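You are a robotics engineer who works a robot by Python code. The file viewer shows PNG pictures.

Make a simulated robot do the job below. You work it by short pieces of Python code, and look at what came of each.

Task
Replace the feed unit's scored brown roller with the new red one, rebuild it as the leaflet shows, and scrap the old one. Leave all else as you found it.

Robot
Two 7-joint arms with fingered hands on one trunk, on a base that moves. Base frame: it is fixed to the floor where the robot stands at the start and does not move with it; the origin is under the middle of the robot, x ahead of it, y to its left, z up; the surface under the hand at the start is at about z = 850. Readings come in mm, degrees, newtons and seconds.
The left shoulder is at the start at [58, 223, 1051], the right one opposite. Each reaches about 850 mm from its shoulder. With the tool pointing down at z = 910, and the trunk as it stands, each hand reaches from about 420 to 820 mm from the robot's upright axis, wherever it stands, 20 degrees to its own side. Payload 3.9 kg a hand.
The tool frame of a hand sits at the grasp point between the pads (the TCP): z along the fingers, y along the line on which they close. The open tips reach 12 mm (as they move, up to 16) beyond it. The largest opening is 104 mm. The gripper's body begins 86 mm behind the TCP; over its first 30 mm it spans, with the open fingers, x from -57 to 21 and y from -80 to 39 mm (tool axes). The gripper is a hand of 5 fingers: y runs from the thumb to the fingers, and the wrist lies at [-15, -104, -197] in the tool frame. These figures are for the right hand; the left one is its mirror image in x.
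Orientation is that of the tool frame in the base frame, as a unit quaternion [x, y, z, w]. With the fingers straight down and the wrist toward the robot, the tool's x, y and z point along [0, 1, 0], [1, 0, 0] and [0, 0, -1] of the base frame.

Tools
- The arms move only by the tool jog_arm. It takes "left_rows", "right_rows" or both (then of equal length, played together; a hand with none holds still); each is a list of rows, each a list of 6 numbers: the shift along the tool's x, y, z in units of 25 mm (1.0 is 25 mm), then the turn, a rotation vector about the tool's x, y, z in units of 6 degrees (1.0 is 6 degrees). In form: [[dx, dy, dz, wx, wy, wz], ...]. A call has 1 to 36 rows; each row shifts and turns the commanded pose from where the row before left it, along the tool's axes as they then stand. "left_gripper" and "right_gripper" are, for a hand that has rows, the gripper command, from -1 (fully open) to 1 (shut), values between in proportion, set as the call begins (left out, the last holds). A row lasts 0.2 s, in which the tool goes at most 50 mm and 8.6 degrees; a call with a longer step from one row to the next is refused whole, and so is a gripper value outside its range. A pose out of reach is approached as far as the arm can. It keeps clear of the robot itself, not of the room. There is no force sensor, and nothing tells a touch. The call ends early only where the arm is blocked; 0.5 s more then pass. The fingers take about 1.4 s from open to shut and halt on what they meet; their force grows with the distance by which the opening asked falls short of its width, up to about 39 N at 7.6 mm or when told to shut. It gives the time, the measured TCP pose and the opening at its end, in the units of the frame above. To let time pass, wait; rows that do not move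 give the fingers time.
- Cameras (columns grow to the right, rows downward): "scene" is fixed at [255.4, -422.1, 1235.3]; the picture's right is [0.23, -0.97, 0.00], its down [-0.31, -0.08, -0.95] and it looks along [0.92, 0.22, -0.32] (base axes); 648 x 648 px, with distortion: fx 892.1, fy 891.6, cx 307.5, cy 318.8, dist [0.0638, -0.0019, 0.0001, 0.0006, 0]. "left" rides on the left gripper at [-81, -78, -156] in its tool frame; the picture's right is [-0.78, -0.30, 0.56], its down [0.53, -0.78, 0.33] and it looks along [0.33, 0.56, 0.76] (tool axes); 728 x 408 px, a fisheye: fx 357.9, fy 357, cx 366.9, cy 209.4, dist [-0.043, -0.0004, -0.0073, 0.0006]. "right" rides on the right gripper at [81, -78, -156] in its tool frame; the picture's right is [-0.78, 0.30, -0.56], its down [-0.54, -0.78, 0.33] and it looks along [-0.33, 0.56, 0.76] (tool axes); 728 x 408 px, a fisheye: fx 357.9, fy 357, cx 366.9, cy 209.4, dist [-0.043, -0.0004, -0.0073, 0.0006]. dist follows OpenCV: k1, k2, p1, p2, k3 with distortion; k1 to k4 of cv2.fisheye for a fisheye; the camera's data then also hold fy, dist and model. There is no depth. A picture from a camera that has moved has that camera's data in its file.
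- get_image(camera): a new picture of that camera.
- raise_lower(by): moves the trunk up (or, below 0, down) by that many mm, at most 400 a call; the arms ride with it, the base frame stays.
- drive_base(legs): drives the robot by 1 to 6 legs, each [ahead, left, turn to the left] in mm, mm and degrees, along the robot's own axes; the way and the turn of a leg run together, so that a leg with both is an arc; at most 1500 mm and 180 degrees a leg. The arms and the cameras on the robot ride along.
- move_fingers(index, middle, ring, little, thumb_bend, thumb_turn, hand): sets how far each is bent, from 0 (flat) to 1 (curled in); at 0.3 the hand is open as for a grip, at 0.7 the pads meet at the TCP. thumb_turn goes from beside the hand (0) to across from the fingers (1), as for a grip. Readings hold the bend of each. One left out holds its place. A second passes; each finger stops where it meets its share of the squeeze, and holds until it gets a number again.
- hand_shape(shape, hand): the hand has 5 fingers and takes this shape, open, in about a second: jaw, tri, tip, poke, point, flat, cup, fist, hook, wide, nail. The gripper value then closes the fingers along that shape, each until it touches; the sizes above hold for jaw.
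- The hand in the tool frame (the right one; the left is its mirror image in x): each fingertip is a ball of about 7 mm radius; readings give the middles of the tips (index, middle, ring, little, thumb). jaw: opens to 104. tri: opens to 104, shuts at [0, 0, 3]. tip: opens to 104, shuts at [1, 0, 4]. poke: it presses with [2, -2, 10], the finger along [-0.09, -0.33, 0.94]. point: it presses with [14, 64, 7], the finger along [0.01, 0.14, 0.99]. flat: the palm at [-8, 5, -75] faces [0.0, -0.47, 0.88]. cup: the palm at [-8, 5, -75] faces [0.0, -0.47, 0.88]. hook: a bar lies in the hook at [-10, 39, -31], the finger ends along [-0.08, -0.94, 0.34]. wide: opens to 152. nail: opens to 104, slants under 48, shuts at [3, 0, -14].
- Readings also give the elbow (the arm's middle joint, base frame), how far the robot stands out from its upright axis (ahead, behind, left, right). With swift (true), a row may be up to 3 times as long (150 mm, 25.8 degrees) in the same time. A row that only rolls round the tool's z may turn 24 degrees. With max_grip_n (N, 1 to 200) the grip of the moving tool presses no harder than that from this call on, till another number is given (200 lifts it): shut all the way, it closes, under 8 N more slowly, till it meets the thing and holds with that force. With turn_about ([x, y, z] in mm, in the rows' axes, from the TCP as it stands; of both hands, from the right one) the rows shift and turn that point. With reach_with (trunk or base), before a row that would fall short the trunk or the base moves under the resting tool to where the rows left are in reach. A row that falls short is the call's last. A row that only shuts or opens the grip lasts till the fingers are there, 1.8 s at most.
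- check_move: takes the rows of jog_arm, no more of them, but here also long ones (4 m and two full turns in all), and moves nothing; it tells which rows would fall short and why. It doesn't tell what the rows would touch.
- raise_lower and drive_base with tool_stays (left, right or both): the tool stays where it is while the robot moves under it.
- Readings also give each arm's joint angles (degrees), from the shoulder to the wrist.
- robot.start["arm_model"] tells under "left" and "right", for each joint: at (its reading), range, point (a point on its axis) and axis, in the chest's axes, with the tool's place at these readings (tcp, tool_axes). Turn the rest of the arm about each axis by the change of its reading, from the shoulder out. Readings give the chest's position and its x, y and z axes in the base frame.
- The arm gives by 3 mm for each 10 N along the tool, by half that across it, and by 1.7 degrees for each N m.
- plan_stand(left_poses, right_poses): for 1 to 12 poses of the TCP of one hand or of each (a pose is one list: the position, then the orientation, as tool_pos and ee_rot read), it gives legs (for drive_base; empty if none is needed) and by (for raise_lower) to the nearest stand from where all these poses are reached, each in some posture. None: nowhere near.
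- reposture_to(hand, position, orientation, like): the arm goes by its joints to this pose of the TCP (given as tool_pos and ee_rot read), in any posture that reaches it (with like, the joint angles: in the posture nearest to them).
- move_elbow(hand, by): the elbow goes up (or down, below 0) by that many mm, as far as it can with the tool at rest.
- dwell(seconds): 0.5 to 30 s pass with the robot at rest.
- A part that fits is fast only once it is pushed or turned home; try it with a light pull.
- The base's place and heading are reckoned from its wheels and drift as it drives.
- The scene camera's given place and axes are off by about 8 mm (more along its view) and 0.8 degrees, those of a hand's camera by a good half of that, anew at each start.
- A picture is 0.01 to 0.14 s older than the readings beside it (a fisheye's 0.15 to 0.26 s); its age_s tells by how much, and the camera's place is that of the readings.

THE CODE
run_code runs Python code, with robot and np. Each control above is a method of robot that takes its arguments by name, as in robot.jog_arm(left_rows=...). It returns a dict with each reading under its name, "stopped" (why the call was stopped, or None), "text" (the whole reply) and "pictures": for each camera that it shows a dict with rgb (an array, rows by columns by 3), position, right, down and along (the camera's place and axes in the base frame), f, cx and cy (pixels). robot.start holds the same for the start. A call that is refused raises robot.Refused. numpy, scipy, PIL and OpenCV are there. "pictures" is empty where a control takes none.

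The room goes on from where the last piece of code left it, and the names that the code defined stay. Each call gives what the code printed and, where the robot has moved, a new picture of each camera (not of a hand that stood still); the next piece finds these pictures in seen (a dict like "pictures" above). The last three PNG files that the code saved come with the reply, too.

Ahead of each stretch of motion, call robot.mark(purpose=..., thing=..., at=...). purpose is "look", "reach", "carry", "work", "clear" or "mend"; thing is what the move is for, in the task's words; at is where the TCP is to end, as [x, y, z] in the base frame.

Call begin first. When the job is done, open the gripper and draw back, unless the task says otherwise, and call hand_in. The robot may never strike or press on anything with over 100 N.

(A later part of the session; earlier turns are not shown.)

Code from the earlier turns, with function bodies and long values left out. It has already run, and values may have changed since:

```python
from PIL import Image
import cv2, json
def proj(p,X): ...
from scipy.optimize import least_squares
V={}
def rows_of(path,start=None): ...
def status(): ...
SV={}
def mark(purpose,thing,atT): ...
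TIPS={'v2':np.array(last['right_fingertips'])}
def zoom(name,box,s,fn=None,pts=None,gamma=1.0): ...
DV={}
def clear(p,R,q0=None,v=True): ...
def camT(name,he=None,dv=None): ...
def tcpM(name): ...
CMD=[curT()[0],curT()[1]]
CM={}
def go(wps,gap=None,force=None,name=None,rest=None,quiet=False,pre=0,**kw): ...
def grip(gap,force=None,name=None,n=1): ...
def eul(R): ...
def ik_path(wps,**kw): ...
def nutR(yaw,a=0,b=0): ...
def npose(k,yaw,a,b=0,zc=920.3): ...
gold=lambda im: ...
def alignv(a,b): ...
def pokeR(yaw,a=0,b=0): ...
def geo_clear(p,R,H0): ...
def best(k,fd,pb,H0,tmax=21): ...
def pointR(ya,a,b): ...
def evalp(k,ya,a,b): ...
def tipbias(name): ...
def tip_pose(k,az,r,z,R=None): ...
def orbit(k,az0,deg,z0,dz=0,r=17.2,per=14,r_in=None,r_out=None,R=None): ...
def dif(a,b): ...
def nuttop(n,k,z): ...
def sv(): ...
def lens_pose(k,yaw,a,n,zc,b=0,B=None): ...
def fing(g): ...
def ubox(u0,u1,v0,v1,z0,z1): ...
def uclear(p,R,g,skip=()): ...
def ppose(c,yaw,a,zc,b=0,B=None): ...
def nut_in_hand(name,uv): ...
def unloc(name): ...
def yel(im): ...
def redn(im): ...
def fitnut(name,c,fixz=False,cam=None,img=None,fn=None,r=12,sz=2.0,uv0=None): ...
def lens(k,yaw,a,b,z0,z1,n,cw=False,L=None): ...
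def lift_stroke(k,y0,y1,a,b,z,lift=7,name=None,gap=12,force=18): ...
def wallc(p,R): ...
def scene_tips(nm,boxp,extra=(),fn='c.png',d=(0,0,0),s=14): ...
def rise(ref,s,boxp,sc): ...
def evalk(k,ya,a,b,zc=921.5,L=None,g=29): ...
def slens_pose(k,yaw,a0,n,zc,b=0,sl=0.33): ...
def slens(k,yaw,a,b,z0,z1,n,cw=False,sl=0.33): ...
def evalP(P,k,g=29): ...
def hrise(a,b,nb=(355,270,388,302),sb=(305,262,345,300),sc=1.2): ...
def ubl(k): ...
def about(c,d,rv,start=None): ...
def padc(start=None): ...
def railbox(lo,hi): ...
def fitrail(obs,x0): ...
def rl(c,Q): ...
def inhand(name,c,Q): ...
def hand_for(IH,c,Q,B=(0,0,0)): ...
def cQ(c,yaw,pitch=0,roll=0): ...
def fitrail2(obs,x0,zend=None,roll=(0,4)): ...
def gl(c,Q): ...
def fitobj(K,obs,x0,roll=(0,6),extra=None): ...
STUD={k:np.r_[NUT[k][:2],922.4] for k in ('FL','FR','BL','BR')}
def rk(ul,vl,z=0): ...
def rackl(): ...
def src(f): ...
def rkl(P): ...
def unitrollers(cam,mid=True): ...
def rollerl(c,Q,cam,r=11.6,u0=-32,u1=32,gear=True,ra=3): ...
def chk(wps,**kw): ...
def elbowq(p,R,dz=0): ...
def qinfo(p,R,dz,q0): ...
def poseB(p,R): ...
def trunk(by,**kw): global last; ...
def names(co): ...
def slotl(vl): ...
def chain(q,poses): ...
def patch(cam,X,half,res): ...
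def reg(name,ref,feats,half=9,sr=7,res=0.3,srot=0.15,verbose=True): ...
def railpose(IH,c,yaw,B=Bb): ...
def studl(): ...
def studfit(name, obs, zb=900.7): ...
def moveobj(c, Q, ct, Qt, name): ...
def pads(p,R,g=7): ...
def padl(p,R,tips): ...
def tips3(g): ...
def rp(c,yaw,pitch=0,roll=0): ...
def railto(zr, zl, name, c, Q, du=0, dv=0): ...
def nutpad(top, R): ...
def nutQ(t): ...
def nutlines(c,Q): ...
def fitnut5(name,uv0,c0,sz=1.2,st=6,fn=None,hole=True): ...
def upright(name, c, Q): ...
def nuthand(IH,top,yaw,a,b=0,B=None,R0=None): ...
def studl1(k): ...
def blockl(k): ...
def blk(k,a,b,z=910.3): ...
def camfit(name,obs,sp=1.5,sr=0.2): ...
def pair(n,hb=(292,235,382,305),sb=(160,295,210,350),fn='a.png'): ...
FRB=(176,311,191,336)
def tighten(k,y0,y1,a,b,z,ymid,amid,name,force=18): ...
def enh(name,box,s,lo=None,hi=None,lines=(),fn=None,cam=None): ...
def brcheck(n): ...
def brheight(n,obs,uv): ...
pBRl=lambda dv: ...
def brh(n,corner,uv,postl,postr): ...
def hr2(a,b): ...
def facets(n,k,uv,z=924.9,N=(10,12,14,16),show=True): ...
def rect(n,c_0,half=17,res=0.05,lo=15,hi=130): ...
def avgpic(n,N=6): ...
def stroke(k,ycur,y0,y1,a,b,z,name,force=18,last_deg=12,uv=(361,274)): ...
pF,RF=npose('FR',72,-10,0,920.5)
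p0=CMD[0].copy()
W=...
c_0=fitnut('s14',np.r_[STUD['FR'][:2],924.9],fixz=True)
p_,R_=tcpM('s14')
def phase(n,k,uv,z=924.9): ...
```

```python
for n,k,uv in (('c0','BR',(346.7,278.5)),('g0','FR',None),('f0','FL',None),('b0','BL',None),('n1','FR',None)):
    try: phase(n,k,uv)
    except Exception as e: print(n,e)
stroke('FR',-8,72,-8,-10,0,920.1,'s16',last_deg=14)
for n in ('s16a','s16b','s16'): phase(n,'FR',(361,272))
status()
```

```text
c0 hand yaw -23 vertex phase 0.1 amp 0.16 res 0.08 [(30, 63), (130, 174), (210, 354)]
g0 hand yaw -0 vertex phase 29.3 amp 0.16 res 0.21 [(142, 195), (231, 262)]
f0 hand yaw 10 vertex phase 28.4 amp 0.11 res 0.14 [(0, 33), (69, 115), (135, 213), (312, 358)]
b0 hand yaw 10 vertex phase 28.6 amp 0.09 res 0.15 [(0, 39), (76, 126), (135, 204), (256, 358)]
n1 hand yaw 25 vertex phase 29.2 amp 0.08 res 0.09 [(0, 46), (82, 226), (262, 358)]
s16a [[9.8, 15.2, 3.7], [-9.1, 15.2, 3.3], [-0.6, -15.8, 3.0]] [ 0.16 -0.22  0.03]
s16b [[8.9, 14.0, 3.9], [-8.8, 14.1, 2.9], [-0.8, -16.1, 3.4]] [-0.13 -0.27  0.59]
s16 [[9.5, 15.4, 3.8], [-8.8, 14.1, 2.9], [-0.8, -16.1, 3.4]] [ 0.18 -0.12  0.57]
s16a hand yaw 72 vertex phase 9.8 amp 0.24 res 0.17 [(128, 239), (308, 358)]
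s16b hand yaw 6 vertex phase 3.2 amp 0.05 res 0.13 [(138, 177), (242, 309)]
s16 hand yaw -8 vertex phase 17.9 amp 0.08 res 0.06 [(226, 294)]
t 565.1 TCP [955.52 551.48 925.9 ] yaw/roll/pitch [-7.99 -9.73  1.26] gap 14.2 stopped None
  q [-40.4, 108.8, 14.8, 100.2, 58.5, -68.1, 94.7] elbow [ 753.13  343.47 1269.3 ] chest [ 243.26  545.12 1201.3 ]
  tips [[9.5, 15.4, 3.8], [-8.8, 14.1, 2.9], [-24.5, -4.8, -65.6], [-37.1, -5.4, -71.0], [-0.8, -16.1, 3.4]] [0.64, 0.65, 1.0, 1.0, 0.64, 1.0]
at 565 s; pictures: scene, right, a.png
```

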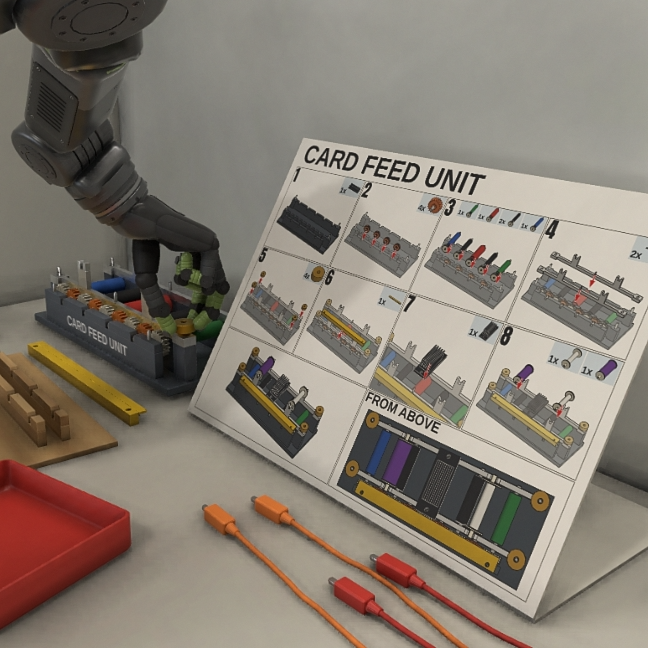

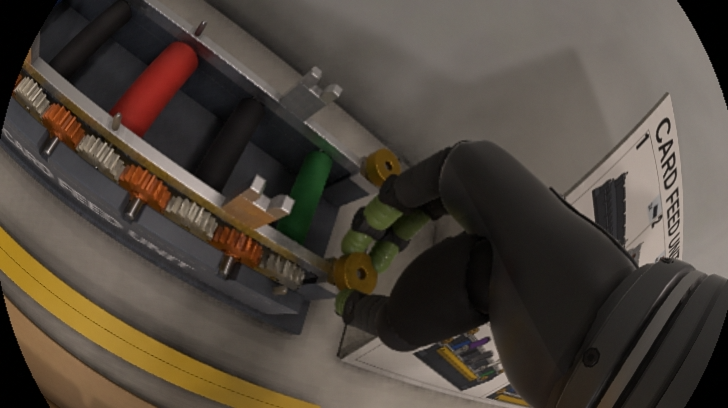

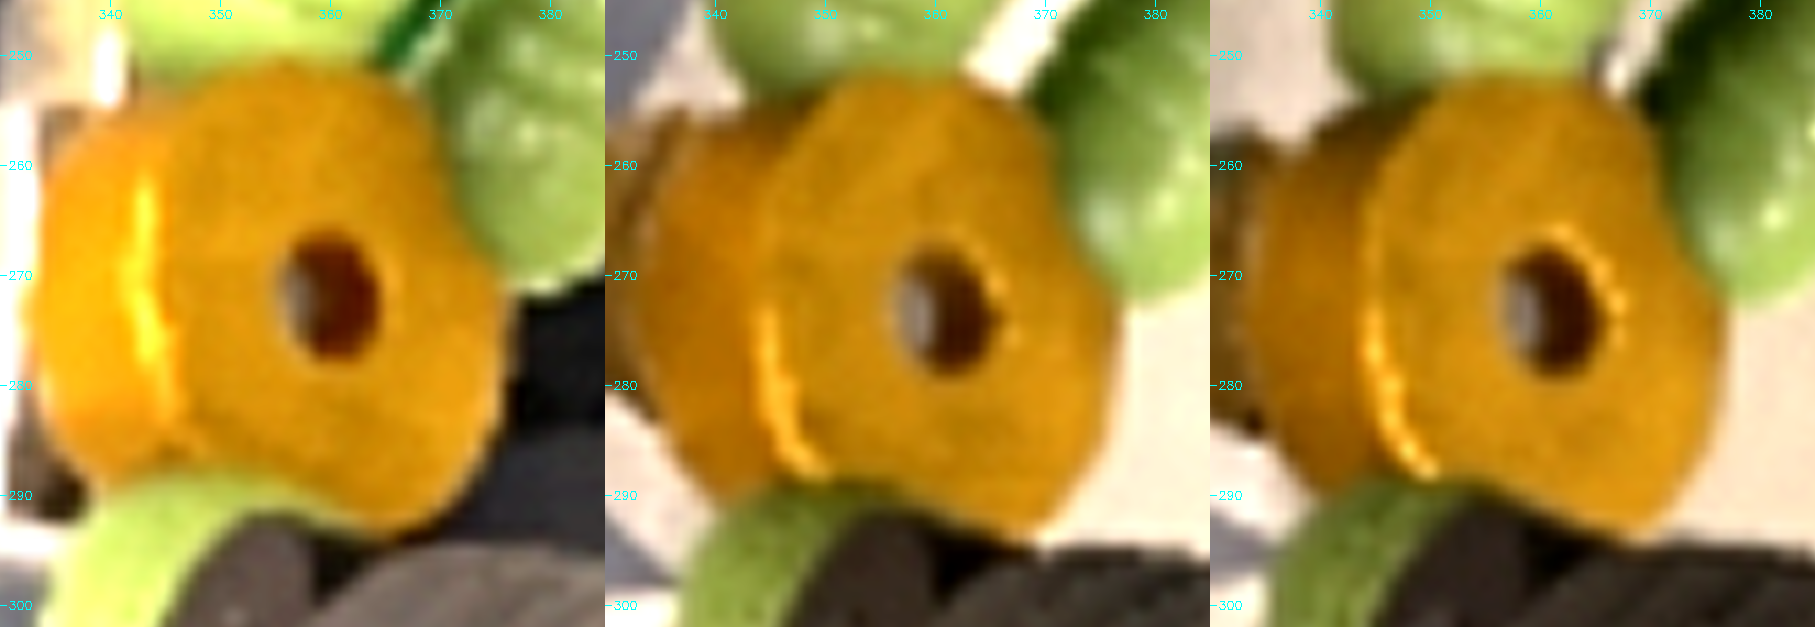

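```python
print([(n,CM[n][0].round(0).tolist(),eul(CM[n][1]).round(0).tolist()) for n in V if n in CM and np.linalg.norm(CM[n][0][:2]-STUD['FR'][:2])<30][:24])
print(V['g0'][1][0], tcpM('g0')[0])
def avgs(N=8):
    p=dict(sv()); p['rgb']=np.mean([sv()['rgb'].astype(np.float32) for _ in range(N)],0).round().astype(np.uint8); return p
SV['s16']=avgs()
ims=[zoom(SV[n],(168,310,200,352),13,gamma=0.7) for n in ('g0','s2','s15','s16')]
Image.fromarray(np.hstack(ims)).save('a.png')
ims=[enh(n,(315,240,390,305),8,20,170) for n in ('q11','s15','s16')]
Image.fromarray(np.hstack(ims)).save('b.png')
```

```text
[('n0', [956.0, 552.0, 945.0], [-10.0, 0.0, 0.0]), ('n1', [956.0, 553.0, 925.0], [25.0, -4.0, 0.0]), ('n2', [956.0, 552.0, 923.0], [25.0, -4.0, 0.0]), ('n3', [956.0, 552.0, 927.0], [25.0, -4.0, 0.0]), ('n4', [956.0, 552.0, 926.0], [57.0, -3.0, -2.0]), ('n5', [956.0, 552.0, 930.0], [57.0, -3.0, -2.0]), ('n6', [956.0, 552.0, 926.0], [81.0, -2.0, -3.0]), ('n7', [956.0, 553.0, 924.0], [-16.0, -10.0, 3.0]), ('n8', [956.0, 553.0, 924.0], [-16.0, -10.0, 3.0]), ('n9', [955.0, 553.0, 930.0], [30.0, -9.0, -5.0]), ('n10', [956.0, 553.0, 924.0], [-13.0, -10.0, 2.0]), ('n11_0', [956.0, 553.0, 924.0], [-13.0, -10.0, 2.0]), ('n12', [955.0, 552.0, 927.0], [86.0, -1.0, -10.0]), ('r2', [956.0, 553.0, 925.0], [-11.0, -10.0, 2.0]), ('r3', [955.0, 552.0, 929.0], [86.0, -1.0, -10.0]), ('r4', [955.0, 552.0, 930.0], [86.0, -1.0, -10.0]), ('r5', [947.0, 567.0, 929.0], [40.0, -5.0, -4.0]), ('r6', [955.0, 552.0, 934.0], [86.0, -1.0, -10.0]), ('q3', [959.0, 552.0, 940.0], [83.0, 3.0, -9.0]), ('q4', [959.0, 553.0, 932.0], [83.0, 3.0, -9.0]), ('q5', [959.0, 553.0, 926.0], [83.0, 3.0, -9.0]), ('q6', [956.0, 551.0, 925.0], [37.0, -4.0, -9.0]), ('q7', [946.0, 569.0, 926.0], [40.0, -5.0, -4.0]), ('q8', [946.0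, 569.0, 925.0], [40.0, -5.0, -4.0])]
[1161.1   16.9  942. ] [941.87 678.15 943.3 ]
at 565 s; pictures: a.png, b.png
```

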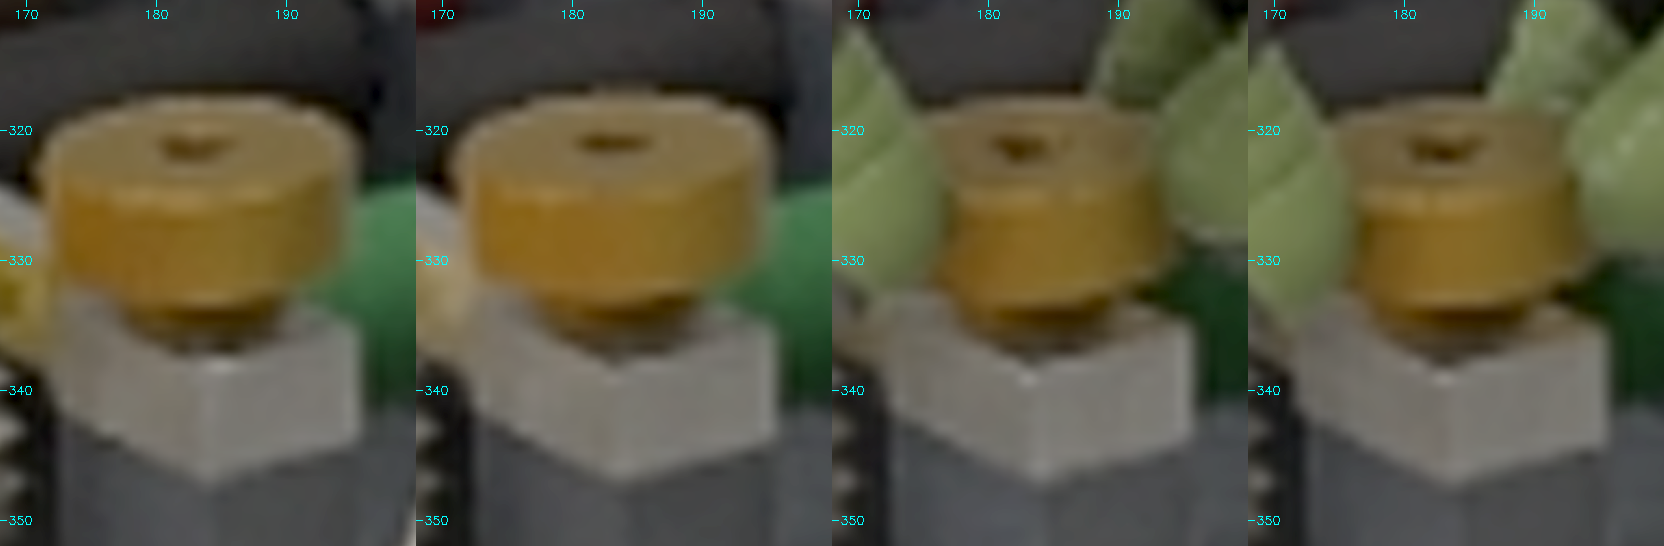

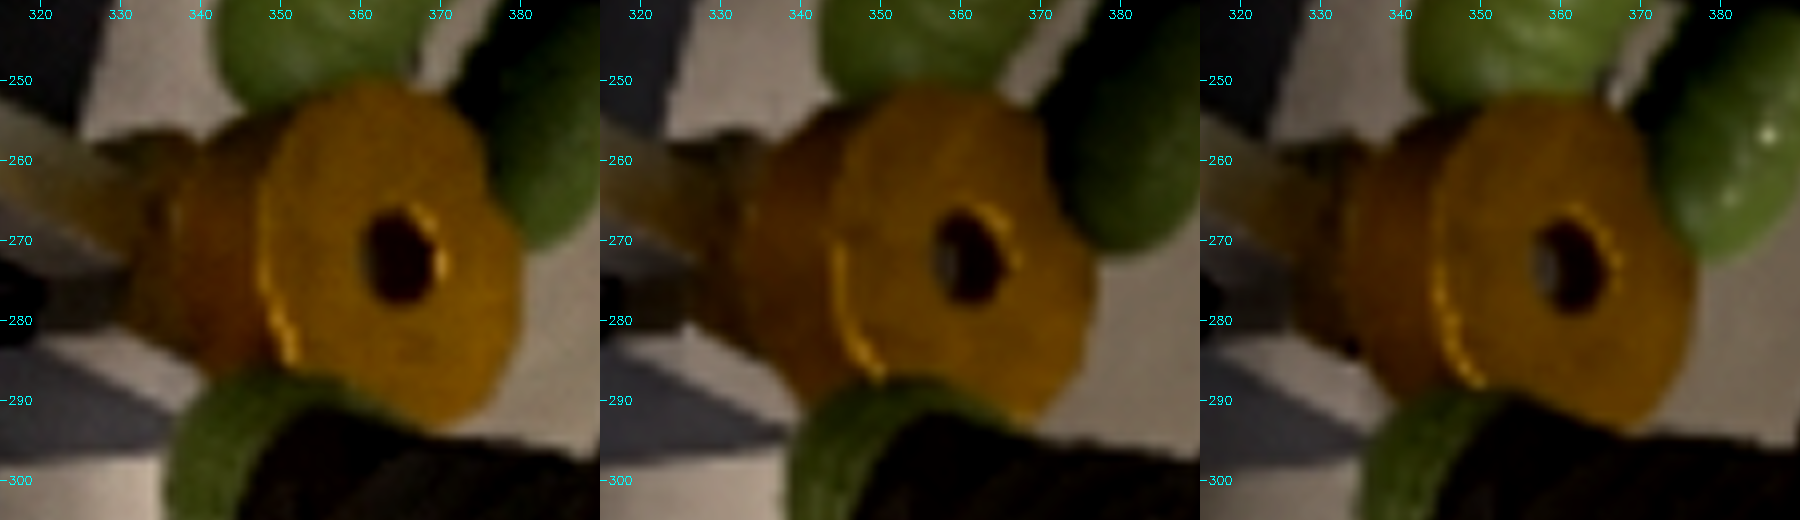

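```python
def edgey(p,x0,x1,y0,y1,chan,sign):
    im=p['rgb'].astype(float); pr=chan(im)[y0:y1+1,x0:x1+1].mean(1); g=np.maximum(sign*np.diff(pr),0)**2; return y0+0.5+(g@np.arange(len(g)))/g.sum()
lum=lambda im: im.mean(2)
def holey(p):
    im=lum(p['rgb'].astype(float))[319:325,180:187]; w=np.maximum(np.percentile(im,75)-im-5,0); return 319+(w.sum(1)@np.arange(6))/w.sum()
for n in ('g0','e0','n0','n1','n2','q6','q7','q8','q9','q10','q11','q12','s0','s1','s2','s5','s13','s15b','s15','s16b','s16'):
    if n in SV:
        p=SV[n]; print(n,'top %.2f'%edgey(p,180,185,313,320,lum,1),'hole %.2f'%holey(p),'head bottom %.2f'%edgey(p,181,186,329,337,lum,-1),'block bottom %.2f'%edgey(p,186,190,342,350,lum,-1))
```

```text
g0 top 317.50 hole 321.45 head bottom 333.50 block bottom 345.66
code301:3: RuntimeWarning: invalid value encountered in scalar divide
  im=p['rgb'].astype(float); pr=chan(im)[y0:y1+1,x0:x1+1].mean(1); g=np.maximum(sign*np.diff(pr),0)**2; return y0+0.5+(g@np.arange(len(g)))/g.sum()
e0 top nan hole 322.15 head bottom 334.16 block bottom 346.62
n0 top 317.50 hole 321.42 head bottom 333.50 block bottom 345.68
n1 top 316.92 hole 321.40 head bottom 333.50 block bottom 345.70
n2 top 316.01 hole 321.43 head bottom 333.52 block bottom 345.74
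q6 top 315.06 hole 322.41 head bottom 335.72 block bottom 345.87
q7 top 317.50 hole 320.13 head bottom 331.53 block bottom 345.79
q8 top 316.69 hole 320.78 head bottom 332.43 block bottom 345.79
q9 top 318.14 hole 320.97 head bottom 332.61 block bottom 345.80
q10 top 315.28 hole 321.23 head bottom 332.89 block bottom 345.77
q11 top 317.44 hole 320.93 head bottom 333.14 block bottom 345.81
q12 top 317.44 hole 320.89 head bottom 333.18 block bottom 345.79
s0 top 317.44 hole 321.15 head bottom 333.17 block bottom 345.82
s1 top 317.44 hole 321.11 head bottom 333.17 block bottom 345.80
s2 top 317.44 hole 321.02 head bottom 333.18 block bottom 345.79
s5 top 317.45 hole 321.03 head bottom 333.18 block bottom 345.82
s13 top 317.38 hole 321.02 head bottom 333.14 block bottom 345.71
s15b top 317.46 hole 321.35 head bottom 333.47 block bottom 345.78
s15 top 317.50 hole 321.45 head bottom 333.47 block bottom 345.76
s16b top 316.93 hole 321.49 head bottom 333.50 block bottom 345.90
s16 top 317.51 hole 321.59 head bottom 333.50 block bottom 345.89
at 565 s; pictures: none, as the robot has not moved
```

```python
stroke('FR',-8,62,-8,-10,0,920.1,'s17',last_deg=14)
for n in ('s17a','s17b','s17'): phase(n,'FR',(361,272))
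SV['s17']=avgs(); p=SV['s17']; print('hole %.2f'%holey(p),'head bottom %.2f'%edgey(p,181,186,329,337,lum,-1),'block bottom %.2f'%edgey(p,186,190,342,350,lum,-1))
status()
```

```text
s17a [[8.8, 15.5, 3.7], [-9.2, 14.0, 3.5], [-1.1, -17.0, 3.2]] [ 0.32 -0.3   0.16]
s17b [[8.9, 14.0, 3.1], [-8.7, 12.5, 3.4], [-2.1, -16.1, 2.2]] [-0.07 -0.44  0.45]
s17 [[8.9, 14.0, 3.1], [-8.4, 13.5, 3.5], [-2.1, -16.1, 2.2]] [-0.11 -0.36  0.49]
s17a hand yaw 62 vertex phase 0.1 amp 0.00 res 0.25 [(117, 226), (297, 358)]
s17b hand yaw 6 vertex phase 20.6 amp 0.21 res 0.10 [(141, 190), (242, 304)]
s17 hand yaw -8 vertex phase 9.6 amp 0.14 res 0.09 [(134, 172), (228, 292)]
hole 321.54 head bottom 333.51 block bottom 345.89
t 575.2 TCP [955.27 550.45 924.4 ] yaw/roll/pitch [ -8.08 -10.01   1.04] gap 15.0 stopped None
  q [-40.2, 109.0, 14.3, 100.7, 58.0, -68.5, 95.3] elbow [ 748.19  344.79 1271.8 ] chest [ 244.3   546.09 1201.4 ]
  tips [[8.9, 14.0, 3.1], [-8.4, 13.5, 3.5], [-25.2, -3.8, -66.3], [-36.9, -4.8, -71.0], [-2.1, -16.1, 2.2]] [0.64, 0.65, 1.0, 1.0, 0.63, 1.0]
at 575 s; pictures: scene, a.png
```

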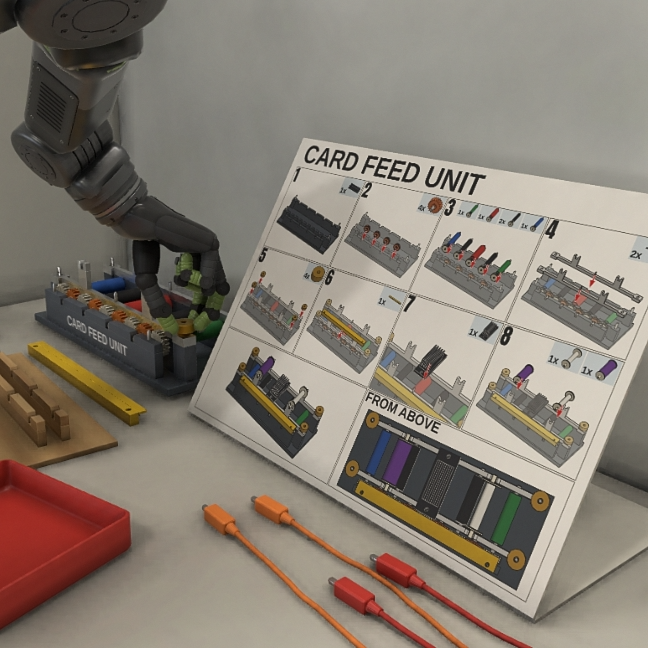

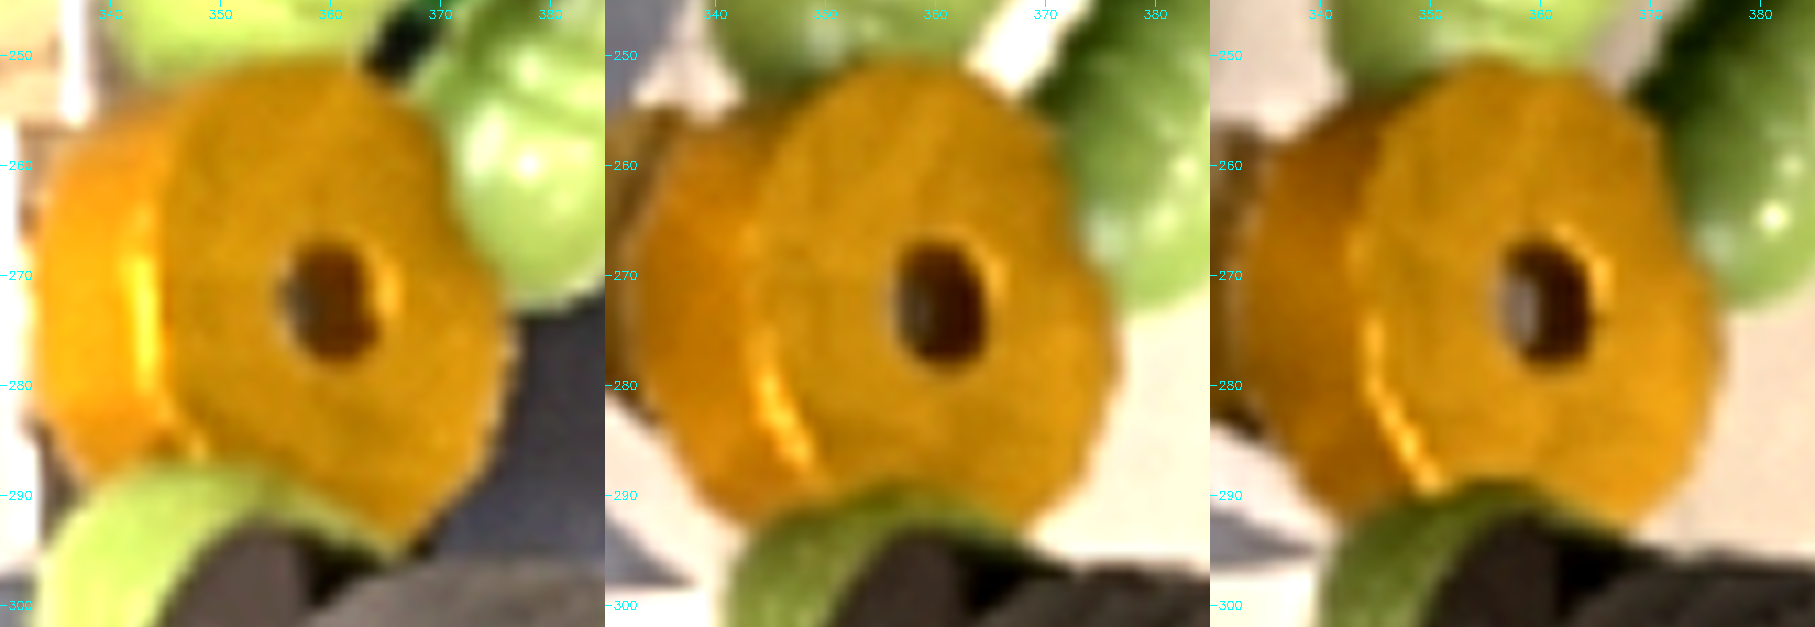

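```python
import io,contextlib
def quiet(f,*a,**k):
    with contextlib.redirect_stdout(io.StringIO()): return f(*a,**k)
FEAT=[(240,183,943.5),(277,203,943.5),(307,72,943.5),(330,90,943.5),(322,281,910.3),(319,297,900.7),(200,26,922),(117,120,922),(303,328,857)]
Image.fromarray(zoom('s17',(100,10,420,340),3.2,pts=[f[:2] for f in FEAT])).save('a.png')
for n in ('q11','q12','s15','s16','s17','n7','n8','n10','r2'):
    if n!='s17': quiet(reg,n,'s17',FEAT,verbose=False)
    c_0=quiet(fitnut,n,np.r_[STUD['FR'][:2],924.9],fixz=True); print(n,c_0.round(2),DV.get(n,np.zeros(6)).round(1))
print(camT('s17')['position'])
```

```text
q11 [955.95 550.09 924.9 ] [ 0.2 -0.8 -1.3  0.   0.1 -0.1]
q12 [955.86 550.27 924.9 ] [-0.6 -0.8 -0.8  0.  -0.1 -0.1]
s15 [955.64 550.44 924.9 ] [-0.5 -2.1 -0.5  0.2 -0.1  0.4]
s16 [955.87 550.65 924.9 ] [-4.3 -2.1 -1.3 -0.1 -0.   2.1]
s17 [955.84 550.48 924.9 ] [0. 0. 0. 0. 0. 0.]
n7 [956.15 550.52 924.9 ] [-0.4 -0.9 -3.  -0.1 -0.2  0.1]
n8 [956.18 550.33 924.9 ] [-0.4 -2.2 -2.4  0.  -0.2  0.3]
n10 [956.16 550.49 924.9 ] [ 0.5 -2.5 -1.7  0.4  0.1  0.1]
r2 [956.3  549.66 924.9 ] [ 1.8 -2.4 -0.8  0.2  0.2 -0. ]
[ 891.58  664.81 1062.41]
at 575 s; pictures: a.png
```

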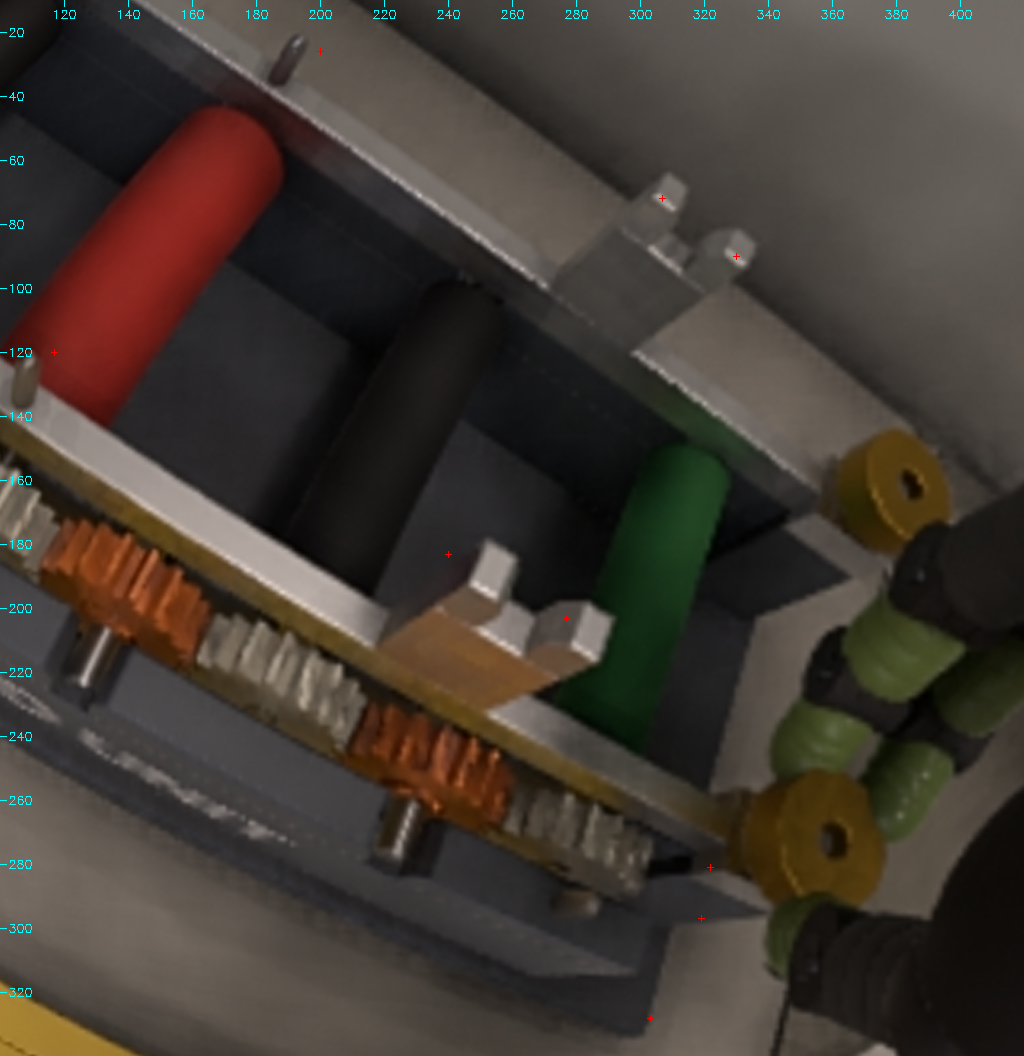

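```python
FEAT=[(254,188,943.5),(284,208,943.5),(309,68,943.5),(332,87,943.5),(320,280,905),(191,27,918),(252,232,910.3),(298,120,910.3),(385,161,924.9),(222,272,895)]
def holec(n,uv):
    im=V[n][0]['rgb'].astype(np.float32); c_0=quiet(fitnut5,n,uv,np.r_[STUD['FR'][:2],924.9],sz=0.01,st=0.01)[0]; return c_0
ref=None
for n in ('s17','q11','q12','s15','s16','s17b','s16b','s15b','q10','n7','n8','n10'):
    if n!='s17': quiet(reg,n,'s17',FEAT,verbose=False)
    c_0=quiet(fitnut,n,np.r_[STUD['FR'][:2],924.9],fixz=True); c_1=holec(n,proj(camT(n),c_0)[0])
    if ref is None: ref=c_1
    cp=camT(n)['position']; d=(c_1-cp); h=d[:2]/-d[2]; dz=(c_1-ref)[:2]@h/(h@h)
    print(n,c_0.round(2),c_1.round(2),'dz %.2f'%dz,DV.get(n,np.zeros(6)).round(1))
```

```text
s17 [955.84 550.48 924.9 ] [955.57 550.32 924.9 ] dz 0.00 [0. 0. 0. 0. 0. 0.]
q11 [955.93 550.23 924.9 ] [955.69 549.96 924.9 ] dz 0.39 [ 0.1 -1.1 -1.3  0.1  0.1 -0. ]
q12 [955.82 550.45 924.9 ] [955.67 550.11 924.9 ] dz 0.24 [-0.6 -1.1 -0.6  0.1 -0.  -0. ]
s15 [955.7  550.45 924.9 ] [955.49 550.25 924.9 ] dz 0.02 [-0.7 -2.4 -0.5  0.3 -0.1  0.5]
s16 [955.79 550.42 924.9 ] [955.62 550.16 924.9 ] dz 0.17 [-4.6 -2.1 -0.8 -0.1  0.   2.1]
s17b [955.7 550.2 924.9] [955.52 549.91 924.9 ] dz 0.29 [-0.5  0.1  1.  -0.   0.1 -0.1]
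s16b [955.59 550.89 924.9 ] [955.51 550.62 924.9 ] dz -0.27 [-0.7 -0.6 -0.9  0.2 -0.1  0.1]
s15b [955.5  550.16 924.9 ] [955.36 549.87 924.9 ] dz 0.18 [-4.2 -4.6 -0.5 -0.  -0.   2.3]
q10 [955.8  549.73 924.9 ] [955.69 549.33 924.9 ] dz 0.80 [-1.3 -1.1 -0.2  0.   0.1  0. ]
n7 [955.64 550.43 924.9 ] [955.45 550.08 924.9 ] dz 0.19 [-0.5 -0.9 -2.2 -0.  -0.   0.1]
n8 [955.72 550.07 924.9 ] [955.47 549.69 924.9 ] dz 0.58 [-0.4 -2.  -1.4  0.1  0.   0.2]
n10 [956.33 550.14 924.9 ] [956.13 549.93 924.9 ] dz 0.63 [ 0.4 -2.5 -1.6  0.3  0.2  0.2]
at 575 s; pictures: none, as the robot has not moved
```

```python
names=['g0','n0','n1','n2','n3','n4','n5','n6','n7','n8','n9','n10','n11_0','n12','r0','r1','r2','r3','r4','r5','r6','q6','q7','q8','q9','q10','q11','s15','s16','s17']
ims=[]
for n in names:
    if n in SV:
        im=zoom(SV[n],(170,310,197,350),7,gamma=0.7); cv2.putText(im,n,(60,270),0,0.6,(255,0,0),2)
        for y in (321.45,333.5): cv2.line(im,(0,int((y-310)*7)),(40,int((y-310)*7)),(255,0,0))
        ims.append(im)
while len(ims)%10: ims.append(0*ims[0])
Image.fromarray(np.vstack([np.hstack(ims[i:i+10]) for i in range(0,len(ims),10)])).save('a.png')
for n in names[1:21]:
    if n in CM and n in V:
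        print(n,CM[n][0].round(1),eul(CM[n][1]).round(0),TIPS[n][0,1],end=' ')
        try: phase(n,'FR',None)
        except Exception as e: print('-')
```

```text
n0 [955.8 551.9 945.4] [-10.   0.   0.] 25.2 n0 hand yaw -10 vertex phase 0.0 amp 0.10 res 0.12 [(53, 93), (102, 197), (232, 358)]
n1 [955.9 552.9 924.8] [25. -4.  0.] 26.3 n1 hand yaw 25 vertex phase 29.2 amp 0.08 res 0.09 [(0, 46), (82, 226), (262, 358)]
n2 [956.3 552.1 922.8] [25. -4.  0.] 15.0 n2 hand yaw 25 vertex phase 29.8 amp 0.17 res 0.11 [(82, 186), (262, 327)]
n3 [956.3 552.1 926.8] [25. -4.  0.] 15.0 n3 hand yaw 25 vertex phase 29.7 amp 0.14 res 0.10 [(106, 188), (262, 324)]
n4 [956.2 552.1 925.8] [57. -3. -2.] 15.0 n4 hand yaw 56 vertex phase 26.4 amp 0.18 res 0.23 [(141, 215), (296, 350)]
n5 [956.2 552.1 930.3] [57. -3. -2.] 15.0 n5 hand yaw 57 vertex phase 28.7 amp 0.12 res 0.12 [(115, 215), (296, 352)]
n6 [956.1 552.1 925.8] [81. -2. -3.] 26.0 n6 hand yaw 81 vertex phase 20.7 amp 0.16 res 0.08 [(320, 356)]
n7 [955.7 553.2 923.8] [-16. -10.   3.] 26.0 n7 hand yaw -15 vertex phase 22.3 amp 0.09 res 0.12 [(130, 184), (220, 358)]
n8 [955.7 553.2 923.8] [-16. -10.   3.] 15.0 n8 hand yaw -15 vertex phase 21.3 amp 0.17 res 0.05 [(220, 290)]
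n9 [955.1 552.7 929.5] [30. -9. -5.] 16.2 n9 hand yaw 30 vertex phase 1.9 amp 0.25 res 0.11 [(86, 190), (266, 332)]
n10 [955.7 553.2 923.8] [-13. -10.   2.] 25.7 n10 hand yaw -12 vertex phase 3.3 amp 0.11 res 0.14 [(134, 186), (224, 358)]
n11_0 [955.7 553.2 923.8] [-13. -10.   2.] 23.1 n11_0 hand yaw -13 vertex phase 1.9 amp 0.13 res 0.14 [(44, 75), (129, 186), (222, 358)]
n12 [955.  551.6 927.3] [ 86.  -1. -10.] 17.4 n12 hand yaw 86 vertex phase 0.2 amp 0.18 res 0.18 [(141, 240), (321, 358)]
r0 [904.4 548.5 929.2] [-13. -12.   8.] 67.2 r0 hand yaw -12 vertex phase 20.8 amp 0.10 res 0.15 [(86, 200)]
r1 [950. 583. 962.] [  5. -10.  -1.] 59.3 r1 hand yaw 5 vertex phase 19.5 amp 0.16 res 0.13 [(54, 198), (234, 358)]
r2 [955.6 553.2 924.9] [-11. -10.   2.] 22.0 r2 hand yaw -10 vertex phase 19.6 amp 0.19 res 0.16 [(132, 189), (225, 333)]
r3 [955.  551.6 929.4] [ 86.  -1. -10.] 14.8 r3 hand yaw 86 vertex phase 20.2 amp 0.09 res 0.21 [(141, 239), (321, 358)]
r4 [955.  551.6 930.1] [ 86.  -1. -10.] 15.7 r4 hand yaw 86 vertex phase 9.5 amp 0.06 res 0.16 [(141, 243)]
r5 [946.6 566.7 928.7] [40. -5. -4.] 22.8 r5 hand yaw 40 vertex phase 25.9 amp 0.02 res 0.24 [(153, 201), (204, 237), (273, 328)]
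r6 [955.  551.6 933.5] [ 86.  -1. -10.] 13.5 r6 no run
at 575 s; pictures: a.png
```

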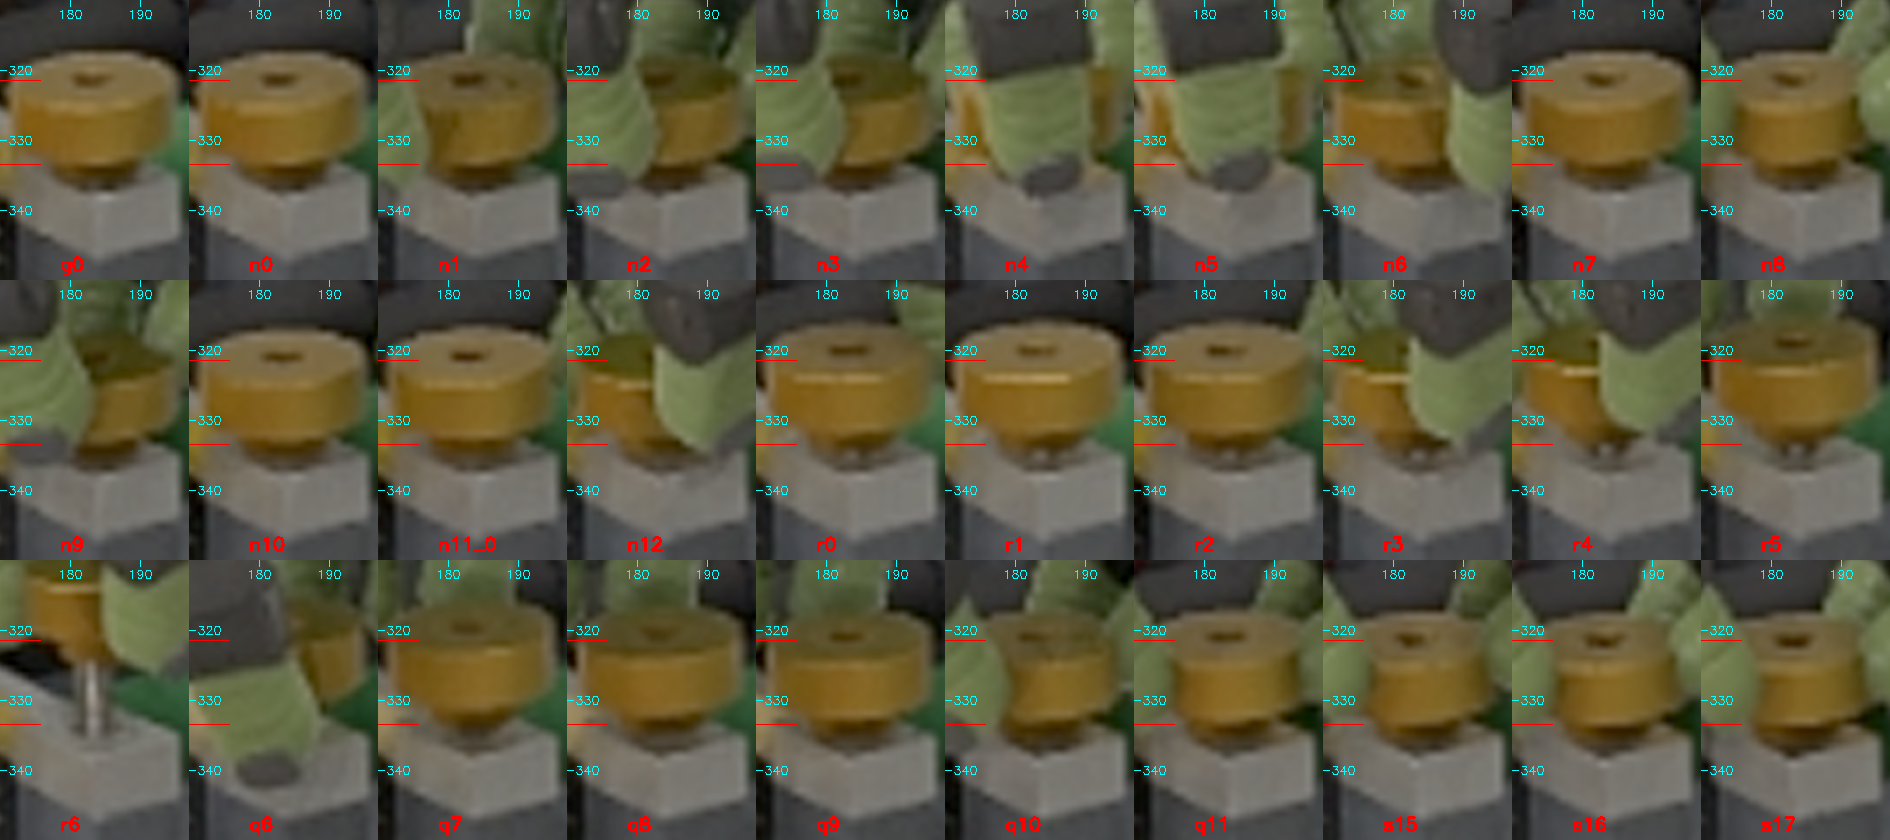

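```python
mark('clear','thumb nut on front right stud',CMD[0]+[0,0,40])
grip(35,n=1,name='s18'); SV['s18']=avgs(10); avgpic('s18'); phase('s18','FR',None)
def fine(ref,p,box=(175,313,192,336)):
    x0,y0,x1,y1=box; out=[]
    for ch in (gold,lambda im: im[...,0]-im[...,1],lambda im: im[...,1]-im[...,2]):
        A=cv2.GaussianBlur(ch(SV[ref]['rgb'].astype(np.float32)),(0,0),1.0); B=cv2.GaussianBlur(ch(p['rgb'].astype(np.float32)),(0,0),1.0)
        def f(x):
            W_=cv2.warpAffine(A,np.float32([[1,0,x[0]],[0,1,x[1]]]),A.shape[::-1],flags=cv2.INTER_CUBIC); return (x[2]*W_+x[3]-B)[y0:y1,x0:x1].ravel()
        gy,gx=np.gradient(A); x_=np.array([0,0,1.,0])
        from scipy.ndimage import shift as nshift
        def g(x): return (x[2]*nshift(A[y0-8:y1+8,x0-8:x1+8],(x[1],x[0]),order=3)[8:-8,8:-8]+x[3]-B[y0:y1,x0:x1]).ravel()
        s_0=least_squares(g,x_,diff_step=None,x_scale=[1,1,1,10],jac='3-point'); out.append(-s_0.x[1]/0.89)
    return np.round(out,2)
for n in ('n0','n7','n10','n11_0','r1','r2','q7','q8','q9','q12','s0','s2','s13','s18'): print(n,fine('g0',SV[n]),round(rise('g0',SV[n],FRB,0.89),2))
```

```text
t 576.8 TCP [955.2  553.33 926.3 ] yaw/roll/pitch [-8.34 -9.85  1.1 ] gap 35.7 stopped None
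  q [-40.3, 109.0, 14.6, 100.5, 58.4, -68.4, 95.4] elbow [ 752.6   347.74 1269.7 ] chest [ 245.37  546.47 1201.8 ]
  tips [[8.9, 24.0, 4.1], [-9.5, 24.8, 4.4], [-25.4, -6.0, -56.6], [-35.8, -7.8, -63.7], [-1.4, -26.5, 2.9]] [0.56, 0.56, 0.96, 0.98, 0.56, 1.0]
  read-cmd [-0.61 -0.62  2.69] [ 0.05 -0.35  0.23]
s18 hand yaw -8 vertex phase 8.6 amp 0.08 res 0.11 [(138, 190), (226, 358)]
n0 [-0.18 -0.23 -0.14] -0.12
n7 [0.03 0.02 0.03] 0.04
n10 [0.31 0.3  0.31] 0.33
n11_0 [0.51 0.46 0.51] 0.56
r1 [1.33 1.34 1.29] 1.35
r2 [1.27 1.24 1.25] 1.3
q7 [1.64 1.14 2.16] 1.56
q8 [0.63 0.2  1.16] 0.65
q9 [ 0.   -0.35  0.48] 0.02
q12 [0.13 0.05 0.19] 0.18
s0 [0.27 0.32 0.21] 0.27
s2 [0.13 0.15 0.13] 0.16
s13 [0.22 0.2  0.24] 0.25
s18 [-0.08 -0.16 -0.03] -0.06
at 577 s; pictures: scene, right
```

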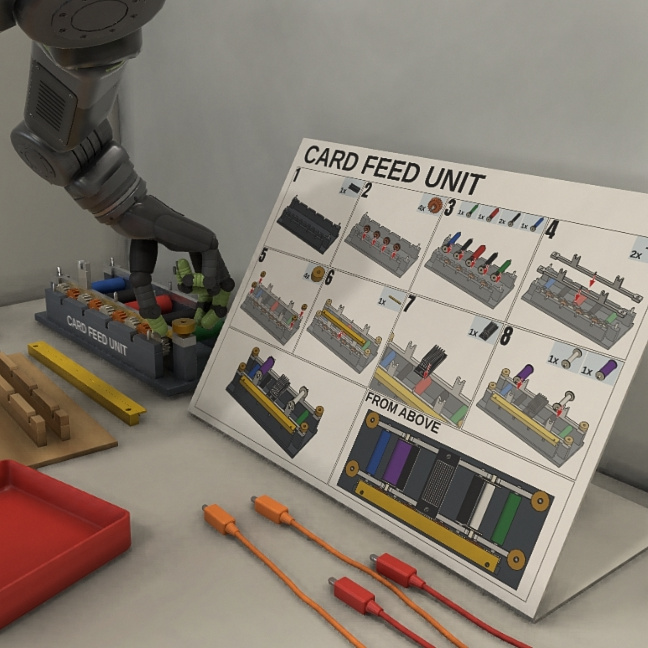

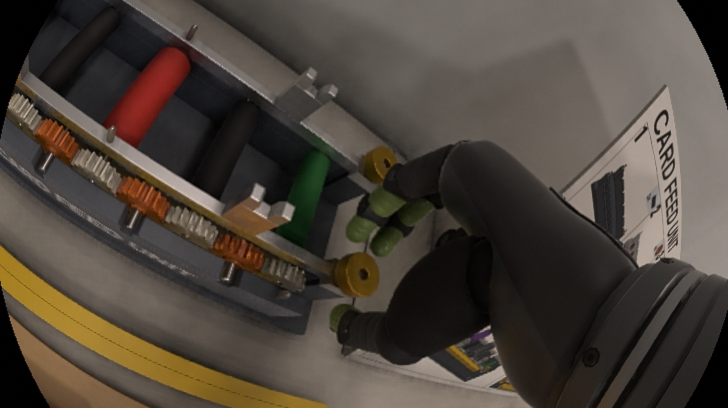

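```python
for n in V:
    if n in CM and CM[n][0][1]>800 and n[0] in 'fb': print(n,CM[n][0].round(1),eul(CM[n][1]).round(0),TIPS[n][0,1])
cN=np.array([857,843,863.3])
BN=np.array([0.3,-0.5,2.0])
ph,Rh=ppose(cN,45,0,860+20)
p0=CMD[0].copy()
W=[(p0+[0,0,42],None),(np.array([885,660,972.]),nutR(15,-5)),(ph+[0,-10,40],Rh),(ph,Rh)]
ik_path(W); chk(W)
for y in (62,40,7):
    for b in (0,-2): clear(*npose('BL',y,0,b,922))
for y in (92,55,10): clear(*npose('FL',y,0,4,922))
print(rk(830,900,854),rk(830,480,854))
```

```text
f0 [958.1 842.1 938.4] [10. -1.  4.] 23.4
f1 [947.1 853.7 924.7] [54. -3.  2.] 22.3
f2 [947.1 853.7 925.2] [54. -3.  2.] 24.0
f3 [947.1 853.7 925.9] [54. -3.  2.] 20.9
f4 [946.9 853.9 926.5] [54. -3.  2.] 21.5
f5 [959.3 841.9 933.1] [90. -4.  0.] 16.6
f6 [959.3 841.9 933.3] [92. -4. -0.] 10.6
f7 [959.1 842.1 924.9] [12. -1.  4.] 24.7
f8 [959.4 841.5 931.1] [92.  0.  0.] 15.1
f9 [857.6 844.6 862.4] [45.  0.  0.] 15.1
f10 [857.6 844.6 862.4] [45.  0.  0.] 25.4
b0 [1034.1  841.4  936.7] [10.  0. -3.] 23.2
b3 [1034.8  841.   929.8] [62.  2. -1.] 15.0
b4 [797.4 844.4 861. ] [45.  1. -1.] 23.9
13 rows; leaflet 24 wall 62 ikerr 2.6 end q [-64. 145.  23.  89.  58. -24.  92.] elbow [ 745.  550. 1299.]
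13 every row is in reach
right fingertips at the last pose, as now bent (base frame): [[1205.0, 214.0, 883.0], [1209.0, 196.0, 883.0], [1181.0, 175.0, 944.0], [1181.0, 164.0, 951.0], [1158.0, 195.0, 884.0]]
p [1034.55  841.47  925.6 ] q [-64. 145.   8.  59.   6.  20. 133.] err 54.6 elb [ 747.  546. 1296.] leaf hand 209 arm 195 wall 14
p [1034.46  841.3   925.58] q [-64. 145.   8.  59.  12.  19. 127.] err 51.6 elb [ 747.  546. 1296.] leaf hand 203 arm 192 wall 15
p [1034.38  841.62  925.6 ] q [-64. 145.  13.  62. 130. -17.  23.] err 46.1 elb [ 747.  548. 1297.] leaf hand 238 arm 218 wall 19
p [1034.22  841.49  925.58] q [-64. 145.  13.  63. 126. -14.  27.] err 42.6 elb [ 747.  547. 1297.] leaf hand 235 arm 217 wall 21
p [1034.24  841.93  925.6 ] q [-64. 145.  21.  66.  91. -36.  84.] err 59.8 elb [ 745.  550. 1298.] leaf hand 289 arm 249 wall 1
p [1034.05  841.91  925.58] q [-64. 145.  21.  67.  87. -36.  88.] err 58.0 elb [ 745.  550. 1299.] leaf hand 288 arm 251 wall 2
p [959.25 842.38 925.63] q [-64. 139.  24.  63. 162. -34. -57.] err 51.3 elb [ 756.  521. 1291.] leaf hand 225 arm 216 wall 35
p [959.12 842.42 925.63] q [-64. 145.  18.  66. 143. -21.  -1.] err 16.3 elb [ 746.  549. 1298.] leaf hand 251 arm 237 wall 41
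p [959.03 842.56 925.63] q [-64. 145.  27.  72.  89. -42.  85.] err 30.5 elb [ 745.  551. 1300.] leaf hand 296 arm 274 wall 4
[831.52 873.58 854.  ] [789.08 455.73 854.  ]
at 577 s; pictures: scene
```

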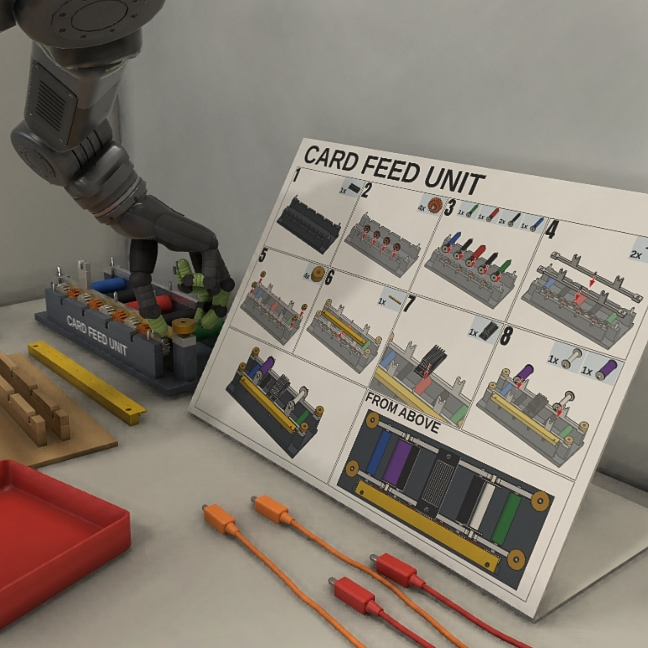

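```python
pp,Rp=ppose(cN,45,0,860)
chain=[(p0+[0,0,42],R0:=CMD[1].copy()),(np.array([885,660,972.]),nutR(15,-5)),(ph+[0,-10,40],Rh),(pp,Rp),(pp+[0,0,110],Rp),npose('BL',60,0,0,965),npose('BL',60,0,0,921),npose('BL',40,0,0,921),npose('BL',7,0,0,921),lens_pose('BL',40,0,(18,-10),921,0),lens_pose('BL',40,0,(-18,-10),921,0)]
r=robot.check_move(right_rows=rows_of(chain,start=CMD)); print(r['text'][:900])
print({k:v for k,v in r.items() if k not in ('text','pictures')})
for q0_ in ([20,70,-20,90,60,-60,40],[30,90,-40,70,90,-30,0]):
    for y in (62,40,7): clear(*npose('BL',y,0,0,922),q0=q0_)
```

```text
right hand would fall short: row 6, 7, 8, 9, 10, 11 (row 6: joint 1, 2, 5 at its end (1 is at the shoulder); short by 23.0 mm and 2.0 degrees; another posture of the arm reaches the last pose; with reach_with the robot looks for a place from which the rows are in reach)
right fingertips at the last pose, as now bent (base frame): [[1361.0, 128.0, 924.0], [1363.0, 110.0, 924.0], [1333.0, 91.0, 985.0], [1332.0, 80.0, 992.0], [1312.0, 114.0, 925.0]]
{'stopped': None, 'right hand would fall short': 'row 6, 7, 8, 9, 10, 11 (row 6: joint 1, 2, 5 at its end (1 is at the shoulder); short by 23.0 mm and 2.0 degrees; another posture of the arm reaches the last pose; with reach_with the robot looks for a place from which the rows are in reach)', 'right fingertips at the last pose, as now bent (base frame)': [[1361.0, 128.0, 924.0], [1363.0, 110.0, 924.0], [1333.0, 91.0, 985.0], [1332.0, 80.0, 992.0], [1312.0, 114.0, 925.0]]}
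p [1034.55  841.47  925.6 ] q [ 74.  31. -31.  19.  57. -58. -32.] err 0.1 elb [ 741.  581. 1135.] leaf hand 209 arm 187 wall 14
p [1034.38  841.62  925.6 ] q [ 68.  35. -38.  38.  44. -59.   8.] err 0.0 elb [ 744.  555. 1105.] leaf hand 238 arm 191 wall 19
p [1034.24  841.93  925.6 ] q [ 71.  30. -44.  36.  23. -69.  49.] err 0.0 elb [ 732.  587. 1112.] leaf hand 289 arm 229 wall 1
p [1034.55  841.47  925.6 ] q [ 77.  34. -54.  19.  78. -55. -31.] err 0.1 elb [ 746.  575. 1144.] leaf hand 209 arm 185 wall 14
p [1034.38  841.62  925.6 ] q [ 73.  39. -59.  38.  59. -54.  13.] err 0.0 elb [ 754.  544. 1129.] leaf hand 238 arm 189 wall 19
p [1034.24  841.93  925.6 ] q [ 76.  33. -64.  36.  39. -66.  55.] err 0.0 elb [ 742.  579. 1134.] leaf hand 289 arm 227 wall 1
at 577 s; pictures: scene
```

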